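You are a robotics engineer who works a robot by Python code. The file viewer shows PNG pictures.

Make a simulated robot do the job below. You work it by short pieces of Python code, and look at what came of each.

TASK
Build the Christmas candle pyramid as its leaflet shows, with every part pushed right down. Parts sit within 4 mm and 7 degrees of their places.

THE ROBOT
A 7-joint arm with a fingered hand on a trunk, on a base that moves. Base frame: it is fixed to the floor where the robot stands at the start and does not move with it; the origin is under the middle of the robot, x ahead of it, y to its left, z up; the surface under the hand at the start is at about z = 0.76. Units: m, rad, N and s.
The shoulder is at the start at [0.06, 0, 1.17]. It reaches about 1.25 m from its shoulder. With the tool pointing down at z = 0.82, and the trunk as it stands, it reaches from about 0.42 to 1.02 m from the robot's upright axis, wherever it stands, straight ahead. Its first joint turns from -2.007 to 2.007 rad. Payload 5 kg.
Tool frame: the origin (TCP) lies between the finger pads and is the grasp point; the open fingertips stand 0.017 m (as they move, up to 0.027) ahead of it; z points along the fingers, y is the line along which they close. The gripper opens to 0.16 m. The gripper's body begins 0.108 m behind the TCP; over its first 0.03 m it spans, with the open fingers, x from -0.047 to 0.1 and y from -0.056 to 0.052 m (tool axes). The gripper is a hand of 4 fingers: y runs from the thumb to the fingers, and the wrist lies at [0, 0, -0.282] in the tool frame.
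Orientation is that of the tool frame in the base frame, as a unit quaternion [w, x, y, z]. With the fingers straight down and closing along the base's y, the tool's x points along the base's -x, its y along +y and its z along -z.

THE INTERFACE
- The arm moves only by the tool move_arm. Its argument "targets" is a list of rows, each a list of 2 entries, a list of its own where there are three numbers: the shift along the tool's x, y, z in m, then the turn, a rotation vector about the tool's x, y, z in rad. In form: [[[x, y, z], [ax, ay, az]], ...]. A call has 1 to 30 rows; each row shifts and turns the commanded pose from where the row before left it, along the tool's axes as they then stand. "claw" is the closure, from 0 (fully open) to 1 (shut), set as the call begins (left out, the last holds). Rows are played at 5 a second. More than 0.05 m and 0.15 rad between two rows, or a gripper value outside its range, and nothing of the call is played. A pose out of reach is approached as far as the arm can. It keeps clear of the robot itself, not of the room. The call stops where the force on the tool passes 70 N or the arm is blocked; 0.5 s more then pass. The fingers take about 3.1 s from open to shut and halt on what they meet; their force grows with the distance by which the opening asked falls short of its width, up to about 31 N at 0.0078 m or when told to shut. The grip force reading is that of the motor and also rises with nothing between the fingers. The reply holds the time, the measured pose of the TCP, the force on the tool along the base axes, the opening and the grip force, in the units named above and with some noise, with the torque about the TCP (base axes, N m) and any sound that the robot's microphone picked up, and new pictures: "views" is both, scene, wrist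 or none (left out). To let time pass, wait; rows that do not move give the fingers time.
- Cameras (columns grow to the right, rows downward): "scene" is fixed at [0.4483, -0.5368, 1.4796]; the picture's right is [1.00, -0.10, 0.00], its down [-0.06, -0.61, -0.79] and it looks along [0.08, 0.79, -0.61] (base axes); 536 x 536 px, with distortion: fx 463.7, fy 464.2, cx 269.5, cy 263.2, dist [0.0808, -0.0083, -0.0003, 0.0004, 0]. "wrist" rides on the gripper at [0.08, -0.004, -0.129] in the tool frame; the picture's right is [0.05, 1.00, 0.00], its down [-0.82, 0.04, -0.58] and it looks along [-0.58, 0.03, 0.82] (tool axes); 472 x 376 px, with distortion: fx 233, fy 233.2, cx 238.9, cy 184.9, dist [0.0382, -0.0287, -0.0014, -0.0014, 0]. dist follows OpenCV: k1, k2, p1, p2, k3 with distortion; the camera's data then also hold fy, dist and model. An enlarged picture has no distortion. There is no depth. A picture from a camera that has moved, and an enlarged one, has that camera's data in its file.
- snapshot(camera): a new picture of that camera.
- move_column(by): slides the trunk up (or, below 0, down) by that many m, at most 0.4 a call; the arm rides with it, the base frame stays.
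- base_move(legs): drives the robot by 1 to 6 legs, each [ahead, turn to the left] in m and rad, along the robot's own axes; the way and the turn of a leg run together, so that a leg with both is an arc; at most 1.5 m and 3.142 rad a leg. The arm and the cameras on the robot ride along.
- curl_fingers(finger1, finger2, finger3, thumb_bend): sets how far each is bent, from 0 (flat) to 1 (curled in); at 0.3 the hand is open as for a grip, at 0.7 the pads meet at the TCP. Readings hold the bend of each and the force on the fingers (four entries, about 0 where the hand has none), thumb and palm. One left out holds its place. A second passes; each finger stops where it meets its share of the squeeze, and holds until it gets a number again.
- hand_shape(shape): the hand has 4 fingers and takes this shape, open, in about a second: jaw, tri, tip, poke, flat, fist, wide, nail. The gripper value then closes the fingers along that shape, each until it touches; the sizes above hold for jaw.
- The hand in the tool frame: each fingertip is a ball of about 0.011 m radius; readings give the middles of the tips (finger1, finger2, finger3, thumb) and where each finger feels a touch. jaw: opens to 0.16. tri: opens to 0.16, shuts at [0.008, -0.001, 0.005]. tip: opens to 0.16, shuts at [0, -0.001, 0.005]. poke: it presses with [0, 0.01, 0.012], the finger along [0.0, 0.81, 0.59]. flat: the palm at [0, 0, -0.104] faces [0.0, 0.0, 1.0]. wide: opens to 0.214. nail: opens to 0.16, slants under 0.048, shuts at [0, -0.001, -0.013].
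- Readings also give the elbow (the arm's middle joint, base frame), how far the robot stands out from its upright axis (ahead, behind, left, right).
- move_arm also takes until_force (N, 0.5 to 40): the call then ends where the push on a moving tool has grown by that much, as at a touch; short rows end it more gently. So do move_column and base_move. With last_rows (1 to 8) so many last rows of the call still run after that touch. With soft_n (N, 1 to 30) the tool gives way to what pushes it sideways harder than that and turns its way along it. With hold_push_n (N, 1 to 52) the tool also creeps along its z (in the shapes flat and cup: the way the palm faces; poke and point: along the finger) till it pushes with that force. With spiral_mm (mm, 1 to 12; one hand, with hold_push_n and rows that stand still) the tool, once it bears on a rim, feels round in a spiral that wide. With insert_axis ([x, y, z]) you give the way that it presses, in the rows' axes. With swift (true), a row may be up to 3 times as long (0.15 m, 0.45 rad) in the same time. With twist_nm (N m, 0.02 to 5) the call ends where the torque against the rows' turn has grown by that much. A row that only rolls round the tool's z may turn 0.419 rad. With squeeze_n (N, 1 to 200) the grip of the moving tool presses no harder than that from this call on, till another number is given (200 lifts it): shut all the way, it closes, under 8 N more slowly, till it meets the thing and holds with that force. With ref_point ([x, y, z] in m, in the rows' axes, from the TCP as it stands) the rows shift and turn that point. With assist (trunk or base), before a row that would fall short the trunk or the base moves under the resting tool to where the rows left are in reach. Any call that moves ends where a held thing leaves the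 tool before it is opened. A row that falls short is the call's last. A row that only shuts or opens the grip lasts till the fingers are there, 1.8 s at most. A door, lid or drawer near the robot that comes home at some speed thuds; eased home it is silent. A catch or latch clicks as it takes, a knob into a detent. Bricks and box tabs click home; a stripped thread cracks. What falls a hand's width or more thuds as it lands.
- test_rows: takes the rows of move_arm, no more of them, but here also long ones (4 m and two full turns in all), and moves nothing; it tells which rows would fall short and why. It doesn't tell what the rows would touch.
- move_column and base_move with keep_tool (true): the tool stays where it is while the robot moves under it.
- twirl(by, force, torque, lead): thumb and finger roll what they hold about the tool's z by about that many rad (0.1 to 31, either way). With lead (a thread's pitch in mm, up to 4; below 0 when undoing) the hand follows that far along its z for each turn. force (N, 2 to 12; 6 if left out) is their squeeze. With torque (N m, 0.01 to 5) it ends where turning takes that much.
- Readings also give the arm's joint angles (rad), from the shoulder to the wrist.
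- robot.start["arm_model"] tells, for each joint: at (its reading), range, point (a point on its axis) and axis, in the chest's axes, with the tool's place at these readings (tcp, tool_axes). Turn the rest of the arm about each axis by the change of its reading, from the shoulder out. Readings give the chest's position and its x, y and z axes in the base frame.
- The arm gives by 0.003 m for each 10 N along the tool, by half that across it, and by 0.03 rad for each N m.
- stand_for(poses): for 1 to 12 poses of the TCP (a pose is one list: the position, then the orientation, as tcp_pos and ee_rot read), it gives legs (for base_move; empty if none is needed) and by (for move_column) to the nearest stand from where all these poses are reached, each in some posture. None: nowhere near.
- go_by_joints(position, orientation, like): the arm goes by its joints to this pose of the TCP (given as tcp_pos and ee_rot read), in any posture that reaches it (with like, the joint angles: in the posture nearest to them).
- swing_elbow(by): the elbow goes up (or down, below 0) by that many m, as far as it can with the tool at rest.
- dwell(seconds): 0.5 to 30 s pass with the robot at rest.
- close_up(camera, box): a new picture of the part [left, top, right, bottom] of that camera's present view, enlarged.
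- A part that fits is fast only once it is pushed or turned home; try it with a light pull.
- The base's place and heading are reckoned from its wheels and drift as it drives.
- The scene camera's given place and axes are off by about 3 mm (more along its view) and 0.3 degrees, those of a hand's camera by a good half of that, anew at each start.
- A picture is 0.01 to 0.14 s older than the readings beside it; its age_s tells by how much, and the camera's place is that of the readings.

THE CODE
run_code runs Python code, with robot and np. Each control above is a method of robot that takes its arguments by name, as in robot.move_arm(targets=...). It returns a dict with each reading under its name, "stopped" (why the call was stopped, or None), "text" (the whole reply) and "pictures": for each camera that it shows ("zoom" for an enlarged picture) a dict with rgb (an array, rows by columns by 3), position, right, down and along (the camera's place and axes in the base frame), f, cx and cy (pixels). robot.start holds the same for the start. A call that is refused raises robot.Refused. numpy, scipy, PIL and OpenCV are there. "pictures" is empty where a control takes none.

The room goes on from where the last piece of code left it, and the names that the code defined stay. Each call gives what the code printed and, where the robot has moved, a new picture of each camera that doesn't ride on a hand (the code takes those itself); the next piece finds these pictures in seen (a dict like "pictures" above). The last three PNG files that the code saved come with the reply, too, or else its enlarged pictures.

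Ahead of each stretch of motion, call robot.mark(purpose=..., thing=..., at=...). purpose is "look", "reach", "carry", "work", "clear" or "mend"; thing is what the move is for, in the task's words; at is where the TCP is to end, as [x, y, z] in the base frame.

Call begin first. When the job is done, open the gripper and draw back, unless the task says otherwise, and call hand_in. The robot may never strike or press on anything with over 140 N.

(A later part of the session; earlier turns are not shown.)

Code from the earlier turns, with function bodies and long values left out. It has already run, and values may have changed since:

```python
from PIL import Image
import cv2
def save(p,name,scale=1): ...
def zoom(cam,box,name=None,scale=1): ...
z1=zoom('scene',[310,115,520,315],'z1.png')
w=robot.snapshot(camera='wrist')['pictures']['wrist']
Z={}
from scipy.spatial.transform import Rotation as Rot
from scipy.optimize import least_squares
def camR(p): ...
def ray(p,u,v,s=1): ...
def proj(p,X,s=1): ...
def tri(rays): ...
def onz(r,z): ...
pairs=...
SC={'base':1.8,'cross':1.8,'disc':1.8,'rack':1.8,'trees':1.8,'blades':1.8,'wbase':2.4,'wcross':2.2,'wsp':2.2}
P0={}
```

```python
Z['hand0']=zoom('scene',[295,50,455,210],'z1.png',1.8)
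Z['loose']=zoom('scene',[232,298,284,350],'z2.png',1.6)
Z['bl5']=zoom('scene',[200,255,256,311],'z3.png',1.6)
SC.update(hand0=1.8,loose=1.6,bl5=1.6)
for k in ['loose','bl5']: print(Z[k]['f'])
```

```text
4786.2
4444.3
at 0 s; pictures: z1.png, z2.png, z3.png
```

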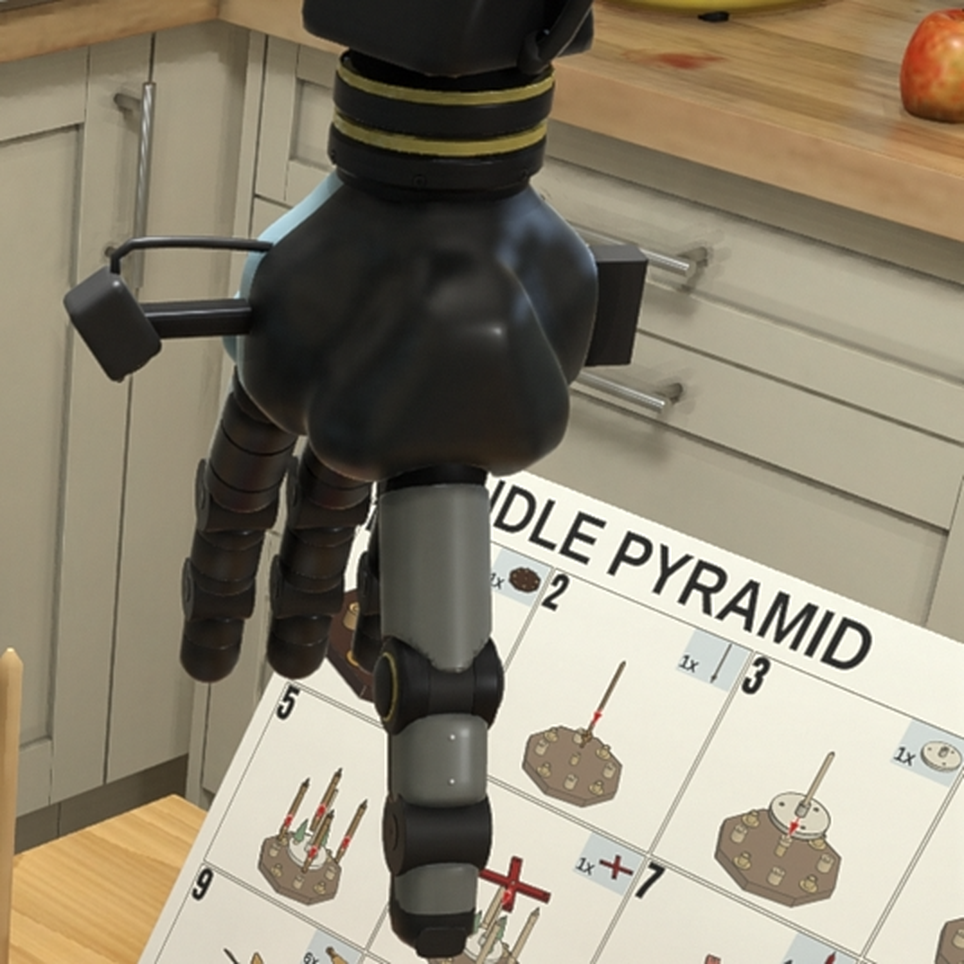

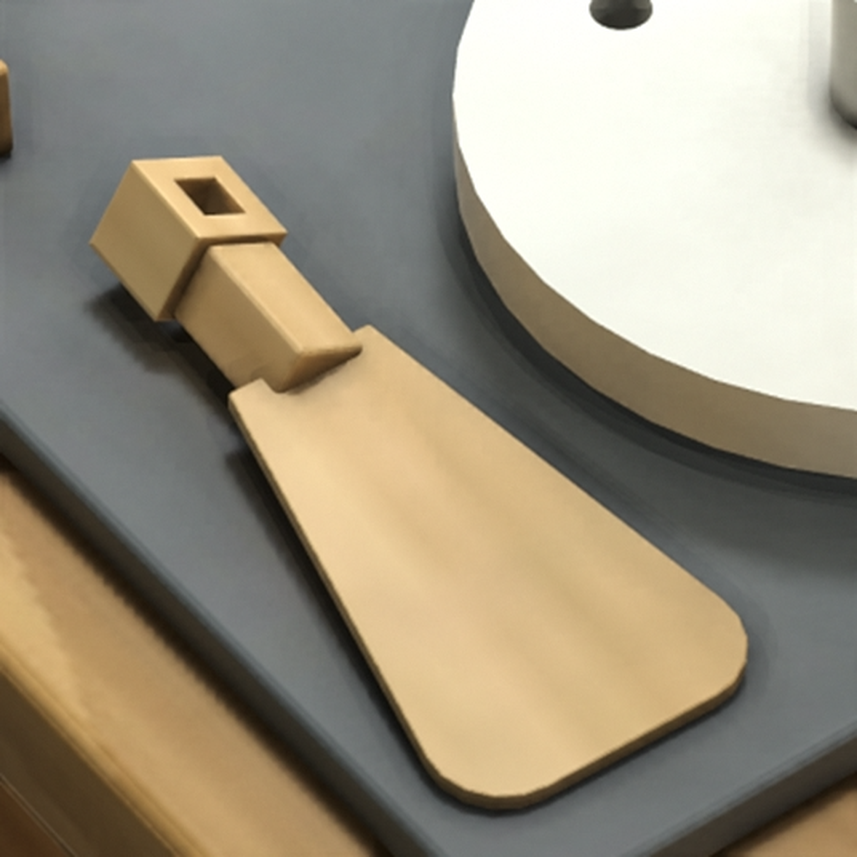

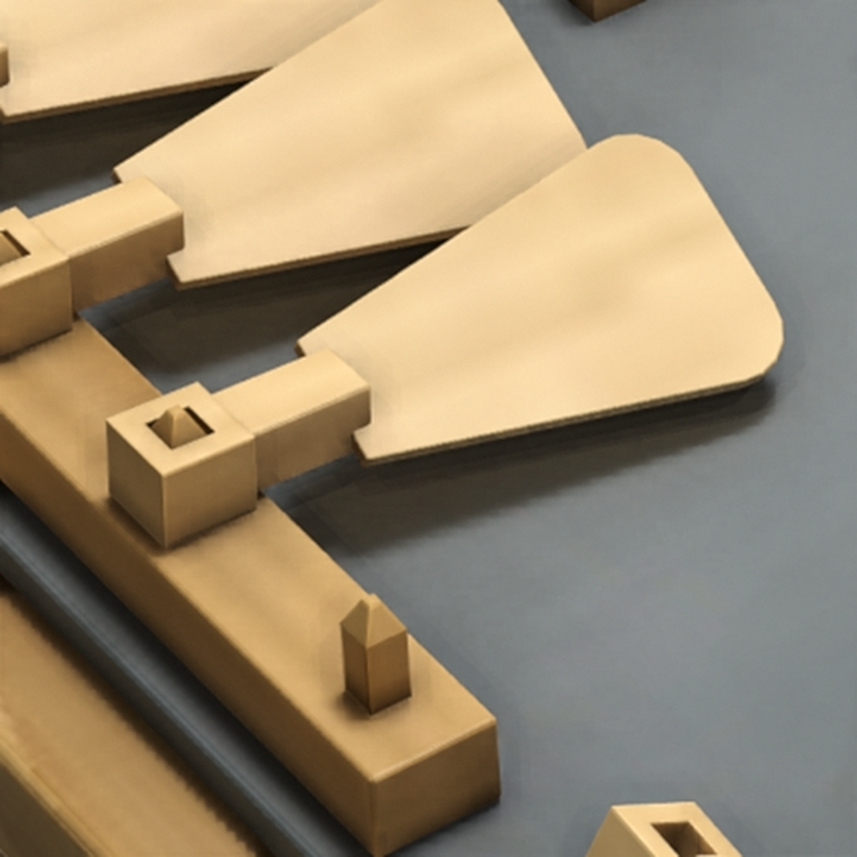

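```python
def R_(n,u,v): return ray(Z[n],u,v,SC[n])
def above(r,xy):
    o,d=r; t=np.dot(np.array(xy[:2])-o[:2],d[:2])/np.dot(d[:2],d[:2]); X=o+t*d
    return X, 1000*np.linalg.norm(X[:2]-np.array(xy[:2]))
def mmpp(n,X): 
    p=Z[n]; return 1000*np.dot(np.array(X)-p['position'],p['along'])/(p['f']*SC[n])
zm=0.760
# racks: heights from corners
for nm,n,b,t in [('pillar rack','rack',(635,948),(637,884)),('tree rack','trees',(673,644),(672,598)),('candle rack','trees',(470,761),(468,696)),('blade rack','bl5',(376,858),(373,781))]:
    B=onz(R_(n,*b),zm); print(nm,B,above(R_(n,*t),B))
print('mat corner',onz(R_('disc',352,905),zm), above(R_('disc',353,927),onz(R_('disc',352,905),zm)))
B=onz(R_('base',693,866),0.754); print('base corner',B,above(R_('base',699,829),B))
print('dish', above(R_('base',227,619),P0['C_nl']), above(R_('base',750,660),P0['C_nr']))
# spindle
X,e=tri([R_('rack',641,796),R_('wsp',350,328)]); print('collar top',X,e,mmpp('rack',X)*92,mmpp('rack',X)*37); sp=X
print('sp tip',above(R_('rack',672,94),sp))
for b,t,tp in [((544,762),(556,272),(558,203)),((452,697),(457,213),(459,146)),((363,637),(363,156),(363,91)),((277,577),(272,103),(271,38))]:
    B=onz(R_('rack',*b),0.782); print('pillar',B,above(R_('rack',*t),B),above(R_('rack',*tp),B), mmpp('rack',above(R_('rack',*t),B)[0])*77)
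for b,tp in [((665,540),(661,289)),((549,452),(541,204)),((439,368),(427,123))]:
    B=onz(R_('trees',*b),0.774); print('tree',B,above(R_('trees',*tp),B),mmpp('trees',B)*np.array([128,100,68,73]))
for b,tp in [((475,642),(464,399)),((382,566),(368,326)),((293,493),(276,255)),((207,424),(188,189))]:
    B=onz(R_('trees',*b),0.778); print('candle',B,above(R_('trees',*tp),B),mmpp('trees',B)*60)
print('hole dia center',mmpp('base',P0['center'])*29,'outer',mmpp('base',P0['center'])*66,'pillar hole',mmpp('base',P0['P_near'])*53,mmpp('base',P0['P_near'])*103,'candle hole',mmpp('base',P0['C_nl'])*52)
for u,v in [(765,277),(425,306),(644,498)]: print('disc hole',onz(R_('disc',u,v),0.7859))
dc=np.mean([onz(R_('disc',u,v),0.7859) for u,v in [(765,277),(425,306),(644,498)]],0); print(dc,above(R_('disc',614,277),dc),mmpp('disc',dc)*np.array([590,104,52,41]))
print('cross hole',mmpp('cross',P0['X_c'])*np.array([40,33,92]))
```

```text
pillar rack [0.6056 0.4623 0.76  ] (array([0.6055, 0.4623, 0.7804]), np.float64(0.1013788596086265))
tree rack [0.5128 0.4642 0.76  ] (array([0.5128, 0.4642, 0.7739]), np.float64(0.030246917282723947))
candle rack [0.4607 0.4208 0.76  ] (array([0.461 , 0.4208, 0.7793]), np.float64(0.30810036027204424))
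blade rack [0.4202 0.2206 0.76  ] (array([0.4207, 0.2206, 0.7752]), np.float64(0.47237836528874066))
mat corner [0.4945 0.0875 0.76  ] (array([0.4946, 0.0875, 0.7538]), np.float64(0.13368301777713662))
base corner [ 0.7295 -0.1255  0.754 ] (array([ 0.7283, -0.1246,  0.7701]), np.float64(1.478782608132592))
dish (array([ 0.6186, -0.0557,  0.7777]), np.float64(0.23668267869312626)) (array([ 0.7549, -0.083 ,  0.7796]), np.float64(0.05719575526010133))
collar top [0.609  0.4872 0.7913] [np.float64(0.58), np.float64(0.58)] 24.1875647644629 9.727607568316602
sp tip (array([0.6107, 0.4869, 0.9905]), np.float64(1.6971845975295616))
pillar [0.588  0.5196 0.782 ] (array([0.5883, 0.5195, 0.9281]), np.float64(0.28729050468428646)) (array([0.5884, 0.5195, 0.947 ]), np.float64(0.4012946561102192)) 19.26170534735565
pillar [0.5667 0.5542 0.782 ] (array([0.567 , 0.5542, 0.9279]), np.float64(0.3151683285625954)) (array([0.5674, 0.5541, 0.9466]), np.float64(0.686469574351611)) 19.681534381367555
pillar [0.5451 0.5876 0.782 ] (array([0.5459, 0.5875, 0.9286]), np.float64(0.7327124591992049)) (array([0.546 , 0.5875, 0.9469]), np.float64(0.8241268521807712)) 20.076780540120357
pillar [0.5236 0.6221 0.782 ] (array([0.5246, 0.6221, 0.9281]), np.float64(1.0367676009150952)) (array([0.5247, 0.6221, 0.9467]), np.float64(1.0853627216968431)) 20.498756868228966
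tree [0.513  0.4893 0.774 ] (array([0.5132, 0.4893, 0.8472]), np.float64(0.24348158614508578)) [31.9996 24.9997 16.9998 18.2497]
tree [0.4863 0.5318 0.774 ] (array([0.4866, 0.5318, 0.8473]), np.float64(0.2787329882722297)) [32.8067 25.6303 17.4286 18.7101]
tree [0.4598 0.5744 0.774 ] (array([0.46  , 0.5744, 0.8473]), np.float64(0.21078006509285138)) [33.6162 26.2626 17.8586 19.1717]
candle [0.4637 0.4445 0.778 ] (array([0.4639, 0.4445, 0.8476]), np.float64(0.21641186075080968)) 14.501198930761767
candle [0.4422 0.4789 0.778 ] (array([0.4425, 0.4789, 0.8475]), np.float64(0.23642040302395764)) 14.807111522156006
candle [0.4209 0.5133 0.778 ] (array([0.4211, 0.5133, 0.8476]), np.float64(0.20631300030433694)) 15.113352645144197
candle [0.3994 0.5471 0.778 ] (array([0.3997, 0.5472, 0.8474]), np.float64(0.34885856581827557)) 15.414690773580265
hole dia center 8.232583790222101 outer 18.73622517774685 pillar hole 13.793221451713197 26.805694519367158 candle hole 13.954689392075846
disc hole [0.5927 0.2263 0.7859]
disc hole [0.5214 0.2241 0.7859]
disc hole [0.5591 0.1639 0.7859]
[0.5577 0.2047 0.7859] (array([0.5578, 0.2047, 0.8081]), np.float64(0.048141800410693956)) [120.5305  21.2461  10.623    8.3759]
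cross hole [11.1824  9.2255 25.7196]
at 0 s; pictures: none, as the robot has not moved
```

```python
from scipy.spatial.transform import Slerp
def q2R(q): return Rot.from_quat([q[1],q[2],q[3],q[0]]).as_matrix()
def R2q(R):
    q=Rot.from_matrix(R).as_quat(); return [q[3],q[0],q[1],q[2]]
rs=[robot.snapshot(camera='wrist') for i in range(8)]
print(rs[0].keys())
for r in rs: print(r.get('time'),r.get('tcp_pos'),r.get('ee_rot'),r.get('force'),r['pictures']['wrist']['position'],r['pictures']['wrist']['along'])
print(rs[0]['text'])
# leaflet corners
S0=robot.start['pictures']['scene']
for nm,a,b in [('BR',(331,496),(415,357)),('BL',(5,291),(835,152))]:
    print(nm,tri([ray(z1,*a),ray(w,*b,2)]))
print('TR',tri([ray(z1,518,176),ray(w,480,655,2)]))
print(robot.test_rows(targets=[[[0.05,0.2,0],[0,0,1.0]]])['text'])
```

```text
dict_keys(['stopped', 'text', 'taken', 'pictures'])
None None None None [0.6093 0.2604 1.1889] [ 0.5761  0.0295 -0.8168]
None None None None [0.6093 0.2604 1.1889] [ 0.5761  0.0295 -0.8168]
None None None None [0.6093 0.2604 1.1889] [ 0.5761  0.0295 -0.8168]
None None None None [0.6093 0.2604 1.1889] [ 0.5761  0.0295 -0.8168]
None None None None [0.6093 0.2604 1.1889] [ 0.5761  0.0295 -0.8168]
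None None None None [0.6093 0.2604 1.1889] [ 0.5761  0.0295 -0.8168]
None None None None [0.6093 0.2604 1.1889] [ 0.5761  0.0295 -0.8168]
None None None None [0.6093 0.2604 1.1889] [ 0.5761  0.0295 -0.8168]
taken
BR (array([0.9011, 0.2047, 0.7563]), [np.float64(0.96), np.float64(0.96)])
BL (array([0.6765, 0.5764, 0.7426]), [np.float64(0.85), np.float64(0.85)])
TR (array([1.0264, 0.2846, 1.0133]), [np.float64(6.15), np.float64(6.15)])
every row is in reach
fingertips at the last pose, as now bent (base frame): [[0.698, 0.537, 1.054], [0.714, 0.512, 1.054], [0.73, 0.487, 1.054], [0.561, 0.414, 1.057]]
at 0 s; pictures: scene
```

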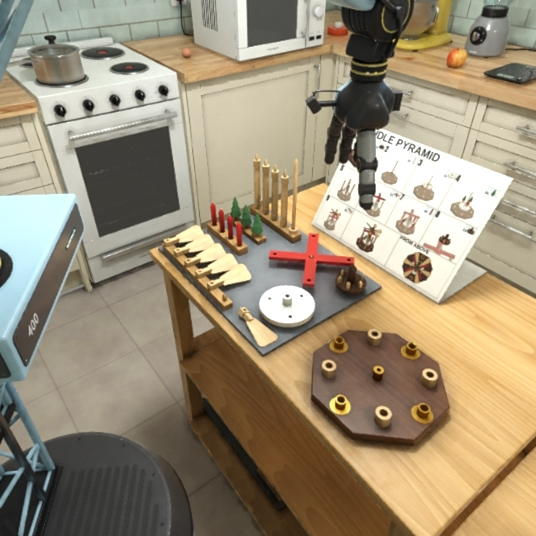

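```python
U=np.array([-0.5300,0.8480,0]); V=np.array([0.8480,0.5300,0]); EZ=np.array([0,0,1.])
def Rdown(yaw_deg,tilt_deg=0,roll_deg=0):
    # tool y horizontal at azimuth yaw; tilt>0 leans the wrist toward the tool's +x (camera) side
    a=np.radians(yaw_deg); y=np.array([np.cos(a),np.sin(a),0]); z=-EZ; x=np.cross(y,z)
    R=np.c_[x,y,z]
    return R@Rot.from_rotvec([0,-np.radians(tilt_deg),0]).as_matrix()@Rot.from_rotvec([np.radians(roll_deg),0,0]).as_matrix()
class St: pass
S=St(); S.p=np.array(robot.start['tcp_pos'],float); S.R=q2R(robot.start['ee_rot']); S.last=robot.start; S.log=[]
def show(r,keys=('time','tcp_pos','force','wrist_torque','width','grasp_force','finger forces')):
    print('stopped:',r['stopped'],'|',' '.join(f"{k}={np.round(r[k],4).tolist()}" for k in keys if k in r))
robot.mark(purpose='reach',thing='spindle',at=[0.610,0.487,0.935])
r=robot.hand_shape(shape='tip'); S.last=r
print(r['text'])
Z['hand1']=zoom('scene',[295,50,455,210],'z1.png',1.8)
w=robot.snapshot(camera='wrist')['pictures']['wrist']; save(w,'w.png',2); print(w['position'],w['along'])
```

```text
time: 0.9
tcp_pos: [0.6889, 0.2637, 1.0603]
ee_rot: [0.0, -0.001, 1.0, 0.001]
force: [-0.7, -0.8, -1.1]
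wrist_torque: [-0.03, -0.03, -0.02]
width: 0.1598
grasp_force: 0.0
shape: tip
bend: [0.06, 0.3, 0.06, 0.25]
finger forces: [0.0, 0.0, 0.1, 0.0, 0.0, 0.0]
fingertips: [[0.0302, 0.1187, -0.0088], [0.0005, 0.0903, 0.0071], [-0.0299, 0.1188, -0.0094], [-0.0012, -0.0935, 0.0044]]
joint angles: [-0.286, 0.522, 0.148, 1.689, -0.091, 0.935, -1.101]
elbow: [0.3346, 0.0867, 1.5817]
trunk travel left (down, up): [-0.525, 0.465]
robot x, y, heading: [0.0003, -0.0026, -0.001]
stands out: [0.754, 0.31, 0.397, 0.35]
chest position: [-0.0006, -0.0004, 1.1688]
chest axes: [[1.0, 0.0, -0.0001], [0.0, 1.0, -0.0002], [0.0001, 0.0002, 1.0]]
[0.6093 0.2604 1.1889] [ 0.5762  0.0297 -0.8168]
at 1 s; pictures: scene, z1.png, w.png
```

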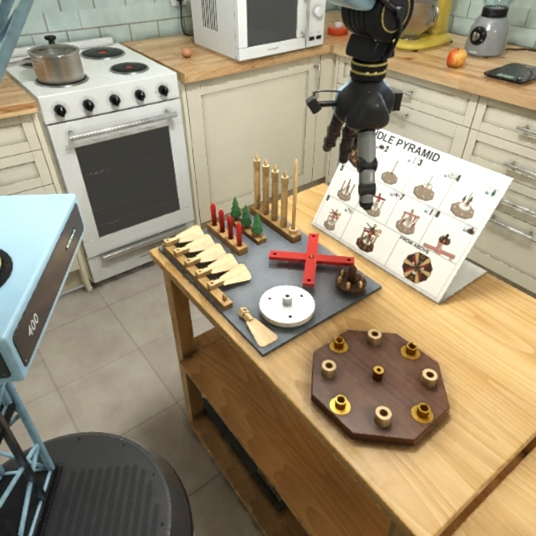

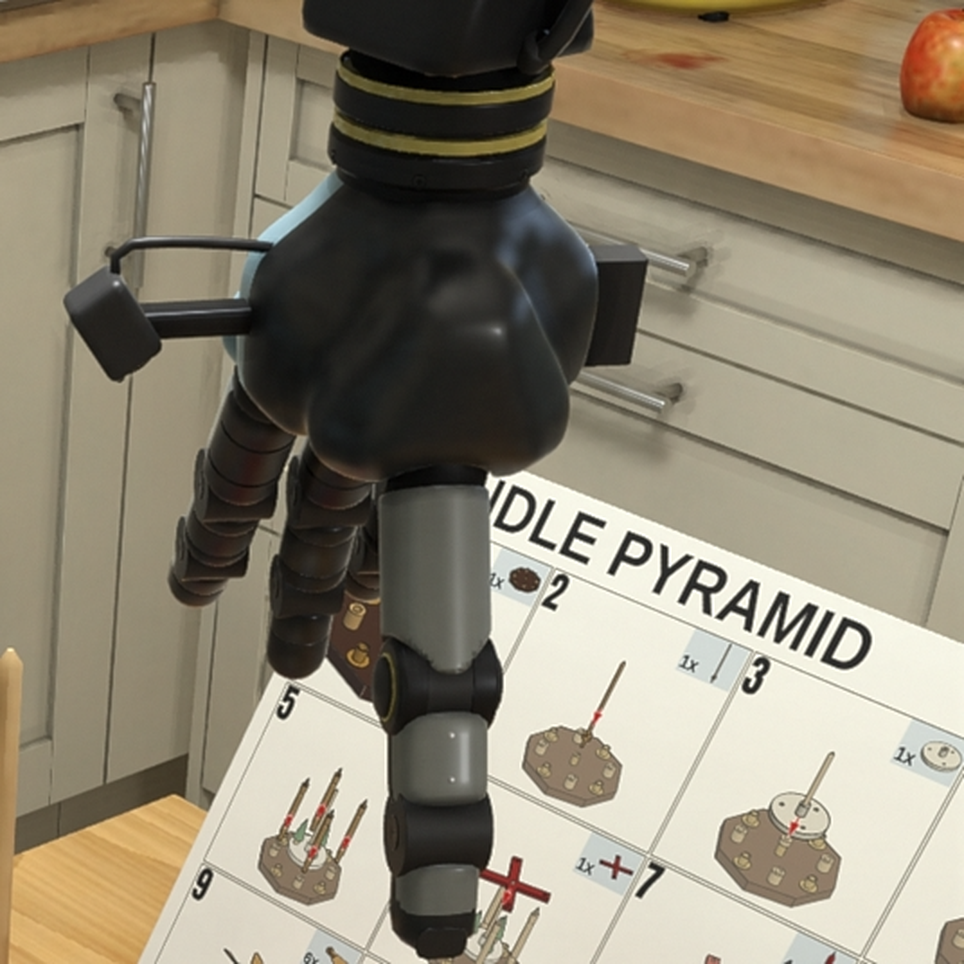

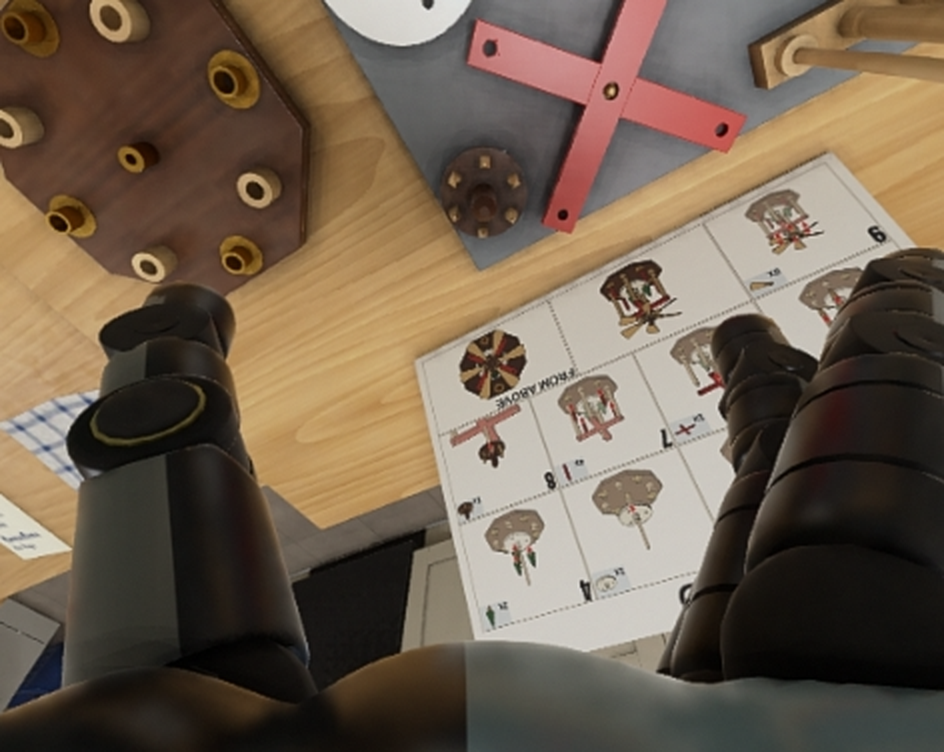

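```python
def dense(wps,blend=0.04):
    # wps: list of (p,R); rounded corners by quadratic Bezier
    P=[np.array(p,float) for p,R in wps]; Rs=Rot.from_matrix(np.array([R for p,R in wps]))
    n=len(P); sl=Slerp(np.arange(n),Rs)
    L=[max(np.linalg.norm(P[i+1]-P[i]),1e-9) for i in range(n-1)]
    bl=blend if hasattr(blend,'__len__') else [blend]*n
    def lin(t):
        i=min(int(t),n-2); return P[i]+(P[i+1]-P[i])*(t-i)
    pts=[];ts=[]; t0=0
    for i in range(1,n):
        if i<n-1:
            a=min(bl[i-1]/L[i-1],0.5); b=min(bl[i-1]/L[i],0.5)
        else: a=0
        for t in np.linspace(t0,i-a,60,endpoint=(i==n-1)): pts.append(lin(t)); ts.append(t)
        if i<n-1:
            A,B,C=lin(i-a),P[i],lin(i+b)
            for s in np.linspace(0,1,40,endpoint=False):
                pts.append((1-s)**2*A+2*s*(1-s)*B+s*s*C); ts.append((1-s)**2*(i-a)+2*s*(1-s)*i+s*s*(i+b))
            t0=i+b
    return np.array(pts),sl(np.clip(ts,0,n-1))
def sample(wps,blend=0.04,v=0.04,w=0.13,v0=0.35,v1=0.3,minrows=1):
    pts,rots=dense(wps,blend)
    ds=np.linalg.norm(np.diff(pts,axis=0),axis=1); da=(rots[:-1].inv()*rots[1:]).magnitude()
    c=np.r_[0,np.cumsum(np.maximum(ds/v,da/w)+1e-9)]; T=c[-1]
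    # ease in and out
    sp=np.minimum(1,np.minimum(np.sqrt(v0**2+c*0.7),np.sqrt(v1**2+(T-c)*0.5)))
    tt=np.r_[0,np.cumsum(np.diff(c)/(0.5*(sp[1:]+sp[:-1])))]
    n=max(minrows,int(np.ceil(tt[-1]))); tq=np.linspace(0,tt[-1],n+1)[1:]
    idx=np.interp(tq,tt,np.arange(len(tt)))
    sl=Slerp(np.arange(len(tt)),rots)
    return [(np.array([np.interp(i,np.arange(len(tt)),pts[:,k]) for k in range(3)]),sl(i).as_matrix()) for i in idx]
def torows(poses,p=None,R=None):
    p=S.p if p is None else p; R=S.R if R is None else R; rows=[]
    for p2,R2 in poses:
        rows.append([(R.T@(p2-p)).tolist(),Rot.from_matrix(R.T@R2).as_rotvec().tolist()]); p,R=p2,R2
    return rows
def mpose(r=None):
    r=S.last if r is None else r
    return np.array(r['tcp_pos'],float),q2R(r['ee_rot'])
def sync(): S.p,S.R=mpose()
def play(poses,quiet=False,**kw):
    rows=torows(poses)
    assert len(rows)<=30,len(rows)
    r=robot.move_arm(targets=rows,**kw); S.last=r; S.log.append(r)
    S.p,S.R=poses[-1][0].copy(),poses[-1][1].copy()
    p,R=mpose(r)
    if not quiet:
        show(r); print('  rows',len(rows),'err mm',1000*(p-S.p),'mrad',1000*Rot.from_matrix(R@S.R.T).as_rotvec())
        ex=[l for l in r['text'].split('\n') if l.split(':')[0] not in ('time','tcp_pos','ee_rot','force','wrist_torque','width','grasp_force','shape','bend','finger forces','fingertips','joint angles','elbow','trunk travel left (down, up)','robot x, y, heading','stands out','chest position','chest axes')]
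        if ex: print('  ',ex)
    return r
def go(wps,blend=0.04,v=0.04,w=0.13,v0=0.35,v1=0.3,minrows=1,test=False,**kw):
    poses=sample([(S.p,S.R)]+list(wps),blend,v,w,v0,v1,minrows)
    if test:
        print(len(poses),robot.test_rows(targets=torows(poses)[:30])['text']); return poses
    return play(poses,**kw)
def claw_for(wd): return float(np.clip(1-wd/0.16,0,1))
def wsnap(name=None,s=2):
    w=robot.snapshot(camera='wrist')['pictures']['wrist']
    if name: save(w,name,s)
    return w
r=go([(np.array([0.610,0.487,1.035]),Rdown(32))],claw=claw_for(0.05),minrows=11)
print(r['fingertips'],r['bend'],r['joint angles'],r['ee_rot'])
W1=wsnap('w.png')
Z['hand2']=zoom('scene',[215,20,385,190],'z1.png',1.8); SC['hand2']=1.8
```

```text
stopped: None | time=3.6 tcp_pos=[0.6117, 0.4865, 1.0354] force=[0.2, -0.4, -0.1] wrist_torque=[-0.03, -0.01, 0.01] width=0.0479 grasp_force=0.1 finger forces=[0.1, 0.0, 0.1, 0.0, 0.0, 0.0]
  rows 11 err mm [ 1.7 -0.5  0.4] mrad [-5.245   2.9073 -4.4301]
   ["joints allow a turn about the tool's z of: [3.491, -3.84]"]
[[0.0309, 0.1231, -0.0128], [0.0009, 0.0318, 0.0059], [-0.0299, 0.1231, -0.0133], [0.0003, -0.038, 0.004]] [0.02, 0.6, 0.02, 0.57] [-0.754, 0.641, -0.044, 1.538, 0.03, 0.969, 0.148] [0.0, 0.487, 0.874, -0.003]
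at 4 s; pictures: scene, w.png, z1.png
```

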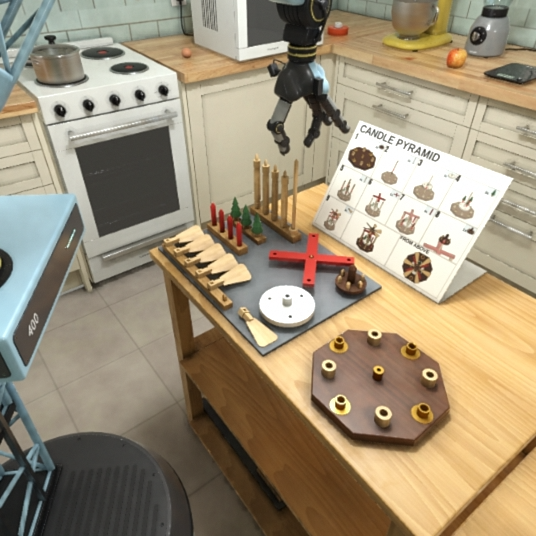

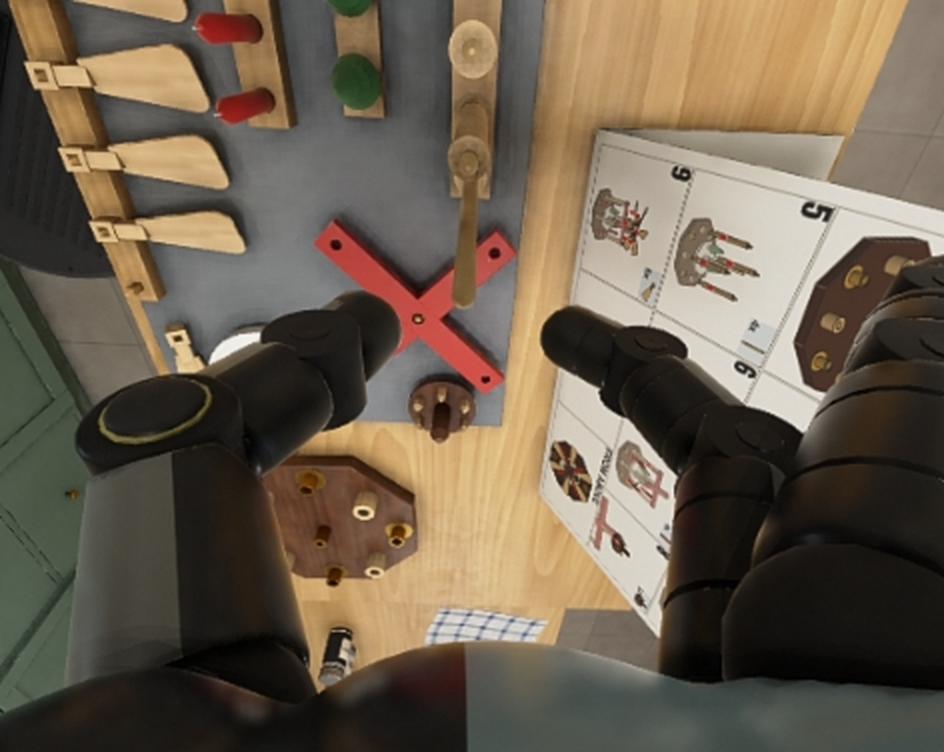

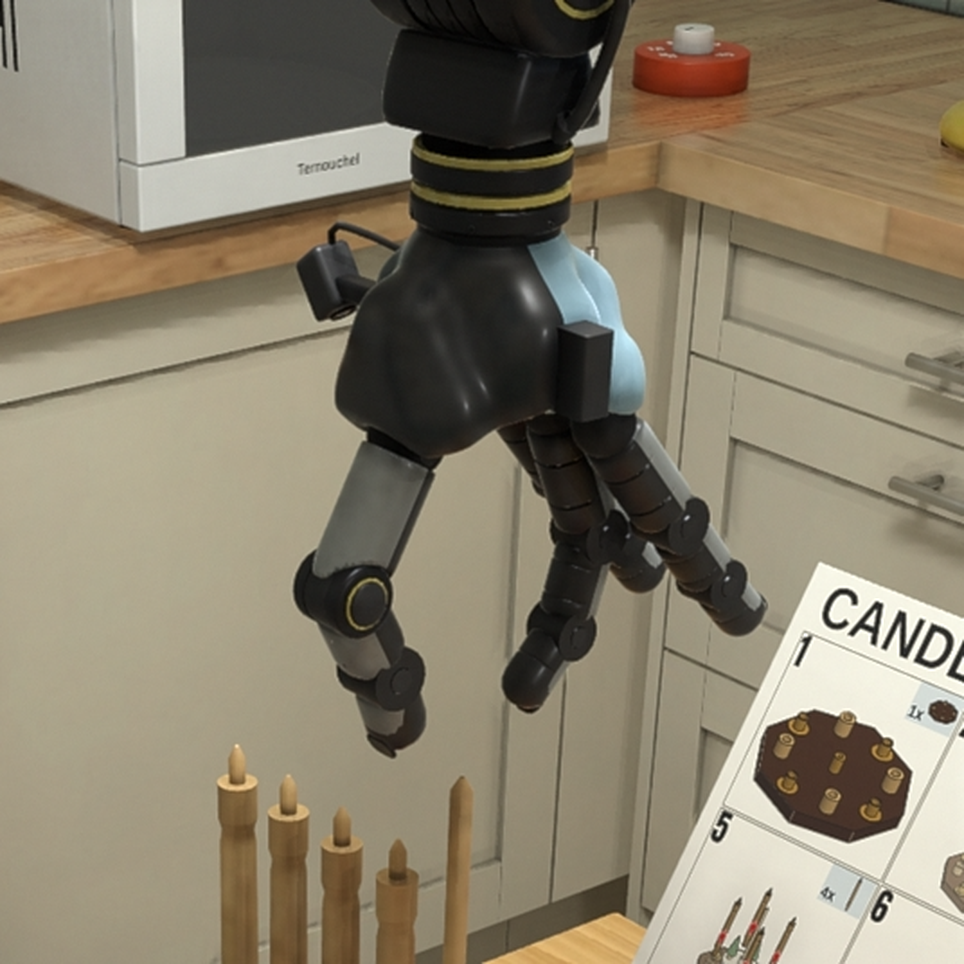

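```python
from scipy.ndimage import map_coordinates, gaussian_filter
from PIL import ImageDraw
def zoomat(cam,X,k=6,W=None):
    ref=S0 if cam=='scene' else (W if W is not None else wsnap())
    u,v=proj(ref,X); H,Wd=ref['rgb'].shape[:2]; hw,hh=Wd/k/2,H/k/2
    u=np.clip(u,hw,Wd-hw); v=np.clip(v,hh,H-hh)
    return zoom(cam,[int(round(u-hw)),int(round(v-hh)),int(round(u+hw)),int(round(v+hh))])
def circ(C,r,n=48,N=EZ,a0=0,a1=2*np.pi):
    N=np.array(N,float); e1=np.cross([0,1.,0],N); e1/=np.linalg.norm(e1); e2=np.cross(N,e1)
    a=np.linspace(a0,a1,n,endpoint=False); return np.array(C)+r*(np.outer(np.cos(a),e1)+np.outer(np.sin(a),e2))
def prep(p):
    if '_g' not in p: p['_g']=gaussian_filter(np.asarray(p['rgb'],float),(0.8,0.8,0))
    return p['_g']
def edges(p,uv,nr,rng,pol=0):
    g=prep(p); t=np.arange(-rng,rng+.01,0.25)
    pts=uv[:,None,:]+t[None,:,None]*nr[:,None,:]
    pr=np.stack([map_coordinates(g[...,c],[pts[...,1],pts[...,0]],order=1,mode='nearest') for c in range(3)],-1)
    d=pr[:,4:]-pr[:,:-4]; tt=t[2:-2]
    m=np.linalg.norm(d,axis=2) if pol==0 else pol*d.sum(2)
    m=m*(1-0.25*(tt/rng)**2)
    i=m.argmax(1); i=np.clip(i,1,len(tt)-2); k=np.arange(len(uv))
    a,b,c=m[k,i-1],m[k,i],m[k,i+1]; off=np.clip(0.5*(a-c)/np.minimum(a-2*b+c,-1e-6),-1,1)
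    H,Wd=g.shape[:2]; inside=(uv[:,0]>2)&(uv[:,0]<Wd-3)&(uv[:,1]>2)&(uv[:,1]<H-3)
    return tt[i]+0.25*off,b*inside
def fitcirc(p,C,r,pol=0,N=EZ,rngs=(8,4,2.5),fixr=False,search=0.004,mask=None):
    # circle of normal N near C; returns centre (in the plane through C), radius, rms px, inlier share
    C=np.array(C,float); N=np.array(N,float); e1=np.cross([0,1.,0],N); e1/=np.linalg.norm(e1); e2=np.cross(N,e1)
    def geo(C,r):
        uv=proj(p,circ(C,r,N=N)); tg=np.roll(uv,-1,0)-np.roll(uv,1,0); nr=np.c_[tg[:,1],-tg[:,0]]; nr/=np.linalg.norm(nr,axis=1)[:,None]
        if np.mean(np.sum(nr*(uv-uv.mean(0)),1))<0: nr=-nr
        return uv,nr
    if search:
        g=prep(p); uv,nr=geo(C,r); px=p['f']/np.linalg.norm(C-p['position'])*search
        sh=np.mgrid[-px:px:1.,-px:px:1.].reshape(2,-1).T
        def smp(o):
            q=(uv+o*nr)[None]+sh[:,None]; return np.stack([map_coordinates(g[...,c],[q[...,1],q[...,0]],order=1,mode='nearest') for c in range(3)],-1)
        d=smp(2)-smp(-2); m=np.linalg.norm(d,axis=2) if pol==0 else pol*d.sum(2)
        sc=(np.sign(m)*np.sqrt(abs(m))).mean(1); u0=proj(p,C)+sh[sc.argmax()]
        o,dd=ray(p,*u0); C=o+dd*np.dot(C-o,N)/np.dot(dd,N); rngs=rngs[1:]
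    for rng in rngs:
        uv,nr=geo(C,r); t,wt=edges(p,uv,nr,rng,pol); E=uv+t[:,None]*nr
        ok=wt>0.25*np.median(wt[wt>0]) if (wt>0).any() else wt>0
        if mask is not None: ok&=mask(E)
        def res(x):
            u2=proj(p,circ(C+x[0]*e1+x[1]*e2,r+(0 if fixr else x[2]),N=N)); return np.r_[np.sum((u2-E)*nr,1)[ok],x[2]*(1 if fixr else 0)]
        s=least_squares(res,[0,0,0],loss='cauchy',f_scale=0.5,x_scale=1e-3); C=C+s.x[0]*e1+s.x[1]*e2; r=r+(0 if fixr else s.x[2])
    return C,r,float(np.median(abs(s.fun))),float(np.sum(abs(s.fun)<1)/49)
def overlay(p,curves=(),points=(),s=1.0,crop=None):
    im=Image.fromarray(np.asarray(p['rgb']).astype(np.uint8)); im=im.resize((int(im.width*s),int(im.height*s)),Image.LANCZOS); d=ImageDraw.Draw(im)
    for c in curves:
        uv=proj(p,c,s)
        for q in uv: d.ellipse([q[0]-.7,q[1]-.7,q[0]+.7,q[1]+.7],fill=(0,255,255))
    for X in points:
        u,v=proj(p,X,s); d.line([u-7,v,u-2,v],fill=(255,0,255)); d.line([u+2,v,u+7,v],fill=(255,0,255)); d.line([u,v-7,u,v-2],fill=(255,0,255)); d.line([u,v+2,u,v+7],fill=(255,0,255))
    return im
def sheet(ims,name,cols=3):
    w_=max(i.width for i in ims); h_=max(i.height for i in ims); rows=(len(ims)+cols-1)//cols
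    o=Image.new('RGB',(w_*min(cols,len(ims)),h_*rows))
    for k,i in enumerate(ims): o.paste(i,((k%cols)*w_,(k//cols)*h_))
    o.save(name)
# circle features: name -> centre, radius, polarity (+1: brighter outside)
F={'center':(P0['center'],0.0041,1)}
for k in ['P_far','P_left','P_near','P_right']: F[k]=(P0[k],0.0069,1)
for k in ['C_fl','C_fr','C_nr','C_nl']: F[k]=(P0[k],0.007,1)
for k in ['X_near','X_far','X_right']: F[k]=(P0[k],0.0046,1)
F['X_left']=(2*P0['X_c']-P0['X_right'],0.0046,1); F['X_c']=(P0['X_c'],0.0056,1)
F['D1']=(np.array([0.5927,0.2263,0.7859]),0.0042,1);F['D2']=(np.array([0.5214,0.2241,0.7859]),0.0042,1);F['D3']=(np.array([0.5591,0.1639,0.7859]),0.0042,1);F['Dc']=(np.array([0.5578,0.2047,0.8081]),0.0053,1)
OBS=[]  # (feature, view id, camera type, picture, uv)
def observe(vid,cam,names,W=None,pic=None,k=6,out=None):
    ims=[]
    for n in names:
        C,r,pol=F[n]; p=pic if pic is not None else zoomat(cam,C,k,W)
        C2,r2,e,sh=fitcirc(p,C,r,pol); uv=proj(p,C2)
        print(vid,n,np.round(1000*(C2-C),1),'r',round(1000*r2,2),'e',round(e,2),round(sh,2))
        if sh>0.6: OBS.append((n,vid,cam,{a:b for a,b in p.items() if a not in('rgb','_g')},uv))
        im=overlay(p,[circ(C2,r2,24)]); ims.append(im.crop((int(uv[0]-70),int(uv[1]-70),int(uv[0]+70),int(uv[1]+70))))
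    return ims
ims=observe('s','scene',list(F))
ims+=observe('w0','wrist',[k for k in F if k[0] in 'cPC'],pic=Z['wbase'])
ims+=observe('w0','wrist',['X_near','X_far','X_right','X_c','D1'],pic=Z['wcross'])
ims+=observe('w1','wrist',['center','P_far','P_right','C_fl','C_fr','X_far','X_right','X_left','X_c'],W=W1)
sheet(ims,'z1.png',8)
```

```text
s center [ 0.1 -0.3  0. ] r 4.07 e 0.11 1.0
s P_far [ 0.2 -0.2  0. ] r 7.09 e 0.11 1.0
s P_left [ 0.3 -0.2 -0. ] r 7.08 e 0.08 1.0
s P_near [0.2 0.1 0. ] r 7.09 e 0.13 1.0
s P_right [-0.  -0.5  0. ] r 7.07 e 0.12 1.0
s C_fl [ 0.3 -0.2  0. ] r 7.18 e 0.11 1.0
s C_fr [0.1 0.4 0. ] r 7.18 e 0.14 1.0
s C_nr [ 0.3 -0.4  0. ] r 7.21 e 0.1 1.0
s C_nl [ 0.2 -0.4  0. ] r 7.17 e 0.1 1.0
s X_near [ 0.3 -0.2  0. ] r 4.52 e 0.09 1.0
s X_far [0.3 0.2 0. ] r 4.47 e 0.16 1.0
s X_right [-0.2 -0.2  0. ] r 4.52 e 0.13 1.0
s X_left [ 0.5 -0.9  0. ] r 4.52 e 0.12 1.0
s X_c [ 0.2 -0.5  0. ] r 5.65 e 0.14 1.0
s D1 [0.1 0.  0. ] r 4.09 e 0.14 1.0
s D2 [-0.1  0.1  0. ] r 4.12 e 0.12 1.0
s D3 [ 0.1 -0.3  0. ] r 4.12 e 0.15 1.0
s Dc [0.  0.1 0. ] r 5.11 e 0.09 1.0
w0 center [ 0.1 -0.1  0. ] r 4.05 e 0.1 1.0
w0 P_far [0.4 0.  0. ] r 7.07 e 0.1 1.0
w0 P_left [-0.1  0.1  0. ] r 7.14 e 0.12 1.0
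w0 P_near [-0.   0.1  0. ] r 7.1 e 0.08 1.0
w0 P_right [0.3 0.2 0. ] r 7.04 e 0.12 1.0
w0 C_fl [0.2 0.1 0. ] r 7.24 e 0.11 1.0
w0 C_fr [0.6 0.  0. ] r 7.14 e 0.11 1.0
w0 C_nr [ 0.3 -0.3  0. ] r 7.15 e 0.07 1.0
w0 C_nl [-0.1  0.   0. ] r 7.23 e 0.13 1.0
w0 X_near [0. 0. 0.] r 5.25 e 0.29 0.88
w0 X_far [ 0. -0.  0.] r 4.84 e 0.13 1.0
w0 X_right [0.4 0.  0. ] r 4.6 e 0.09 1.0
w0 X_c [0.  0.1 0. ] r 5.76 e 0.13 1.0
w0 D1 [-0.5 -0.3  0. ] r 4.23 e 0.07 0.71
w1 center [ 2.3 -3.6  0. ] r 4.15 e 0.15 1.0
w1 P_far [ 2.6 -4.1  0. ] r 7.16 e 0.12 1.0
w1 P_right [ 2.7 -3.5  0. ] r 7.14 e 0.14 1.0
w1 C_fl [ 2.2 -3.5  0. ] r 7.28 e 0.11 1.0
w1 C_fr [ 3.2 -4.4  0. ] r 7.24 e 0.11 1.0
w1 X_far [-0.3 -4.5  0. ] r 4.71 e 0.17 0.53
w1 X_right [ 3.1 -6.6  0. ] r 4.66 e 0.07 0.98
w1 X_left [ 1.3 -5.7  0. ] r 4.68 e 0.1 1.0
w1 X_c [0.2 0.  0. ] r 5.4 e 0.49 0.45
at 4 s; pictures: z1.png
```

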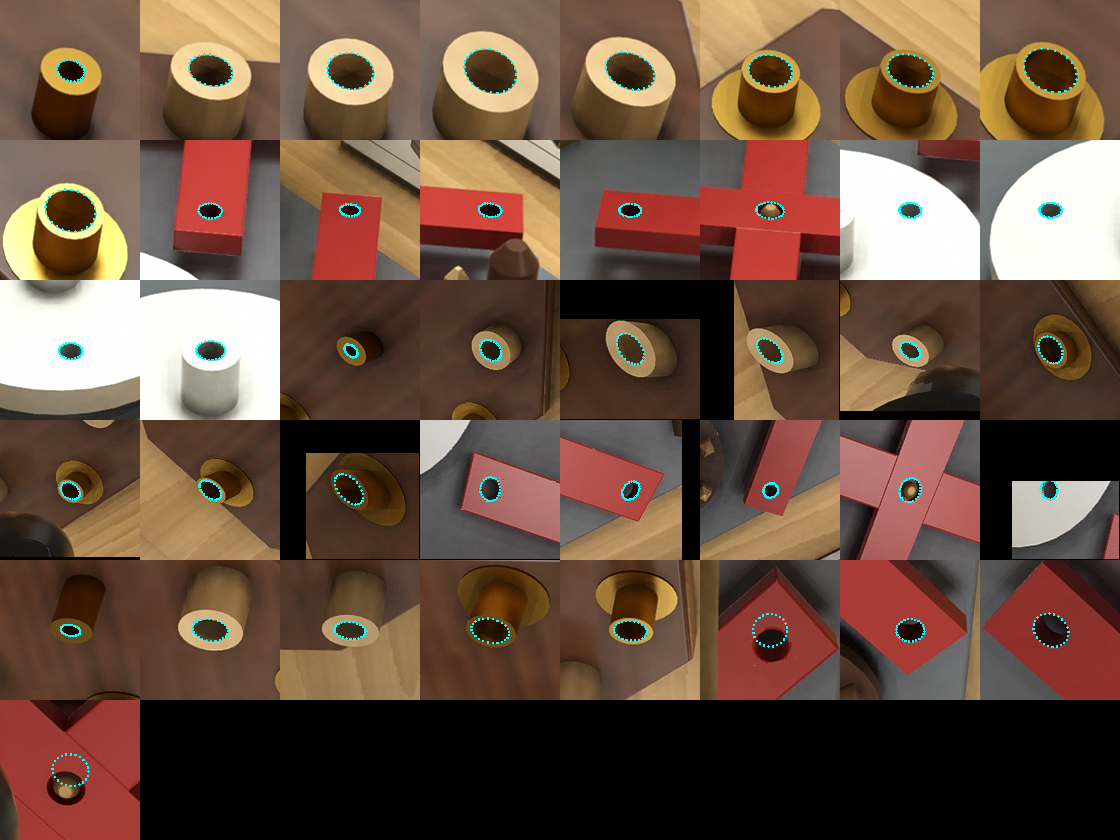

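```python
F['X_far']=(F['X_far'][0]+[0.002,-0.005,0],0.0046,1); F['X_c']=(F['X_c'][0]+[0.002,-0.005,0],0.0056,1)
observe('w1','wrist',['X_far','X_c'],W=W1)
T0={'sp':[0.6107,0.4869,0.9905],'pl1':[0.5884,0.5195,0.947],'pl2':[0.5674,0.5541,0.9466],'tr1':[0.5132,0.4893,0.8472],'ca1':[0.4639,0.4445,0.8476],'ca2':[0.4425,0.4789,0.8475],'hub':[0.7154,0.2706,0.8289],'peg6':onz(R_('bl5',372,597),0.794)}
TP={}; ims=[]
def patch(p,X,h=45,s=3):
    u,v=proj(p,X); u0,v0=int(round(u))-h,int(round(v))-h
    im=Image.fromarray(np.asarray(p['rgb']).astype(np.uint8)).crop((u0,v0,u0+2*h,v0+2*h)).resize((2*h*s,2*h*s),Image.BICUBIC)
    return im,(u0,v0,s)
for cam in ['scene','wrist']:
    for n,X in T0.items():
        p=zoomat(cam,X,6,W1); im,o=patch(p,X); TP[len(ims)]=(n,cam,p,o); ims.append(im)
sheet(ims,'z1.png',4)
```

```text
w1 X_far [ 0.6 -2.8  0. ] r 4.88 e 0.16 0.9
w1 X_c [ 0.  -1.2  0. ] r 5.83 e 0.14 1.0
at 4 s; pictures: z1.png
```

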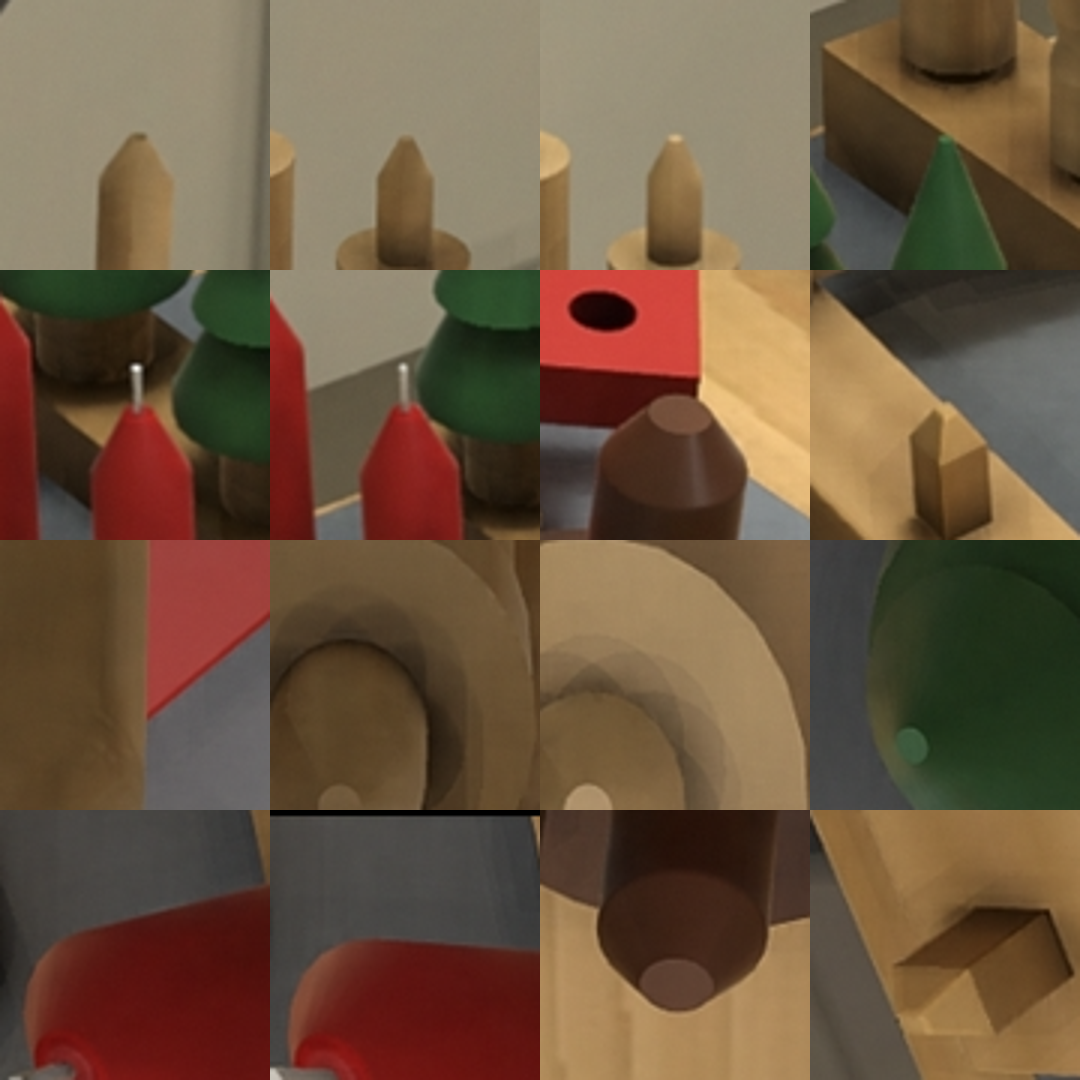

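```python
def lite(p): return {a:b for a,b in p.items() if a not in('rgb','_g')}
def addpick(i,u,v,cols=4,size=270,vid=None):
    n,cam,p,(u0,v0,s)=TP[i]; uu=(u-(i%cols)*size+0.5)/s-0.5+u0; vv=(v-(i//cols)*size+0.5)/s-0.5+v0
    OBS.append((n,'s' if cam=='scene' else vid,cam,lite(p),np.array([uu,vv])))
for i,u,v in [(0,139,136),(1,407,138),(2,675,138),(3,946,139),(6,679,414),(7,946,405),(9,339,803),(10,588,805),(11,912,746),(14,676,985),(15,903,1022)]: addpick(i,u,v,vid='w1')
OBS.append(('hub','w0','wrist',lite(Z['wcross']),(np.array([243,616])+.5)/2.2-.5))
CAL={'scene':np.zeros(6),'wrist':np.zeros(6)}
def corr(p,cam,x=None,x2=None):
    x=CAL[cam] if x is None else x
    if x2 is not None: x=x+x2
    Rc=camR(p); q=dict(p); q['position']=np.array(p['position'])+Rc.T@x[:3]
    R2=Rot.from_rotvec(x[3:]).as_matrix()@Rc; q['right'],q['down'],q['along']=R2; return q
GROUPS=[['P_far','P_left','P_near','P_right'],['C_fl','C_fr','C_nr','C_nl'],['D1','D2','D3'],['pl1','pl2','pl3','pl4'],['tr1','tr2','tr3']]
def BA(verbose=True,sv=(0.0003,0.0007)):
    cnt={}
    for o in OBS: cnt.setdefault(o[0],set()).add(o[1])
    names=[n for n in cnt if len(cnt[n])>1]; obs=[o for o in OBS if o[0] in names]
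    vids=sorted({o[1] for o in obs if o[2]=='wrist'})
    X0=np.array([tri([ray(corr(o[3],o[2]),*o[4]) for o in obs if o[0]==n])[0] for n in names])
    nv=len(vids)
    def res(x,full=False):
        cs,cw=x[:6],x[6:12]; dv=x[12:12+6*nv].reshape(-1,6); X=x[12+6*nv:].reshape(-1,3); r=[]
        for n,vid,cam,p,uv in obs:
            q=corr(p,cam,cs) if cam=='scene' else corr(p,cam,cw,dv[vids.index(vid)])
            Xn=X[names.index(n)]; d=np.linalg.norm(Xn-q['position'])
            r.append((proj(q,Xn)-uv)/p['f']*d/0.00015)
        if full: return r
        pr=[cs[:3]/np.array([.003,.003,.005]),cs[3:]/0.005,cw[:3]/np.array([.0017,.0017,.0025]),cw[3:]/0.003,(dv[:,:3]/sv[0]).ravel(),(dv[:,3:]/sv[1]).ravel()]
        for g in GROUPS:
            z=np.array([X[names.index(n)][2] for n in g if n in names])
            if len(z)>1: pr.append((z-z.mean())/0.00015)
        return np.concatenate(r+pr)
    s=least_squares(res,np.r_[CAL['scene'],CAL['wrist'],np.zeros(6*nv),X0.ravel()],x_scale=1e-3,loss='soft_l1',f_scale=2.5)
    CAL['scene']=s.x[:6]; CAL['wrist']=s.x[6:12]; X=s.x[12+6*nv:].reshape(-1,3)
    sd=np.sqrt(np.diag(np.linalg.inv(s.jac.T@s.jac)))
    rr=res(s.x,True)
    print('cost',round(s.cost,1),'n',len(obs),'scene',1000*CAL['scene'],'wrist',1000*CAL['wrist'],'\n sd',1000*sd[:12])
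    if verbose:
        for v,d in zip(vids,s.x[12:12+6*nv].reshape(-1,6)): print(' ',v,1000*d)
        for i,n in enumerate(names): print(' ',n,X[i],np.round(1000*sd[12+6*nv+3*i:][:3],1),[ (o[1],round(0.15*float(np.linalg.norm(r)),2)) for o,r in zip(obs,rr) if o[0]==n and np.linalg.norm(r)>1.5])
    return dict(zip(names,X))
PT=BA()
```

```text
cost 9.6 n 49 scene [-0.6754  1.3988  2.8143 -6.2048 -1.6645  2.6626] wrist [ 0.0887  0.8753 -0.1236  0.5257  1.2343  1.1943] 
 sd [2.1245 2.1253 3.8879 1.301  1.6115 1.4763 0.8877 1.3049 1.7351 1.0053 1.3727 1.7183]
  w0 [ 0.0144  0.1774 -0.2341  0.3983 -0.304   0.2827]
  w1 [-0.0116 -0.1488  0.232  -0.3677  0.3741 -0.2165]
  center [0.7009 0.001  0.804 ] [1.1 1.6 2.1] []
  P_far [0.7186 0.0892 0.8041] [0.9 1.3 2.1] []
  P_left [0.6128 0.0186 0.8041] [1.2 1.6 2.1] []
  P_near [ 0.6832 -0.0873  0.8041] [1.2 1.9 2.1] []
  P_right [ 0.789  -0.0168  0.8041] [1.  1.7 2.1] []
  C_fl [0.6467 0.0826 0.8001] [1.  1.4 2.1] []
  C_fr [0.7824 0.0553 0.8001] [0.9 1.4 2.1] []
  C_nr [ 0.7551 -0.0806  0.8001] [1.1 1.9 2.1] []
  C_nl [ 0.6194 -0.0534  0.8001] [1.2 1.9 2.1] []
  X_near [0.6168 0.2688 0.8013] [1.  0.9 2.2] []
  X_far [0.6574 0.4435 0.8019] [0.8 0.7 2.2] []
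  X_right [0.7245 0.3357 0.8016] [0.7 0.7 2.2] []
  X_left [0.5495 0.3765 0.8017] [1.1 0.8 2.2] []
  X_c [0.6371 0.3561 0.8017] [0.9 0.7 2.2] []
  D1 [0.5935 0.2261 0.7933] [1.  1.  2.2] []
  pl1 [0.5882 0.5138 0.9557] [1.  0.8 2. ] []
  pl2 [0.5671 0.5478 0.9557] [1.1 0.8 2. ] []
  tr1 [0.5142 0.4854 0.8557] [1.2 0.8 2.1] []
  hub [0.7154 0.27   0.8354] [0.7 0.8 2.1] []
  peg6 [0.4237 0.2356 0.8039] [1.5 1.2 2.1] []
at 4 s; pictures: none, as the robot has not moved
```

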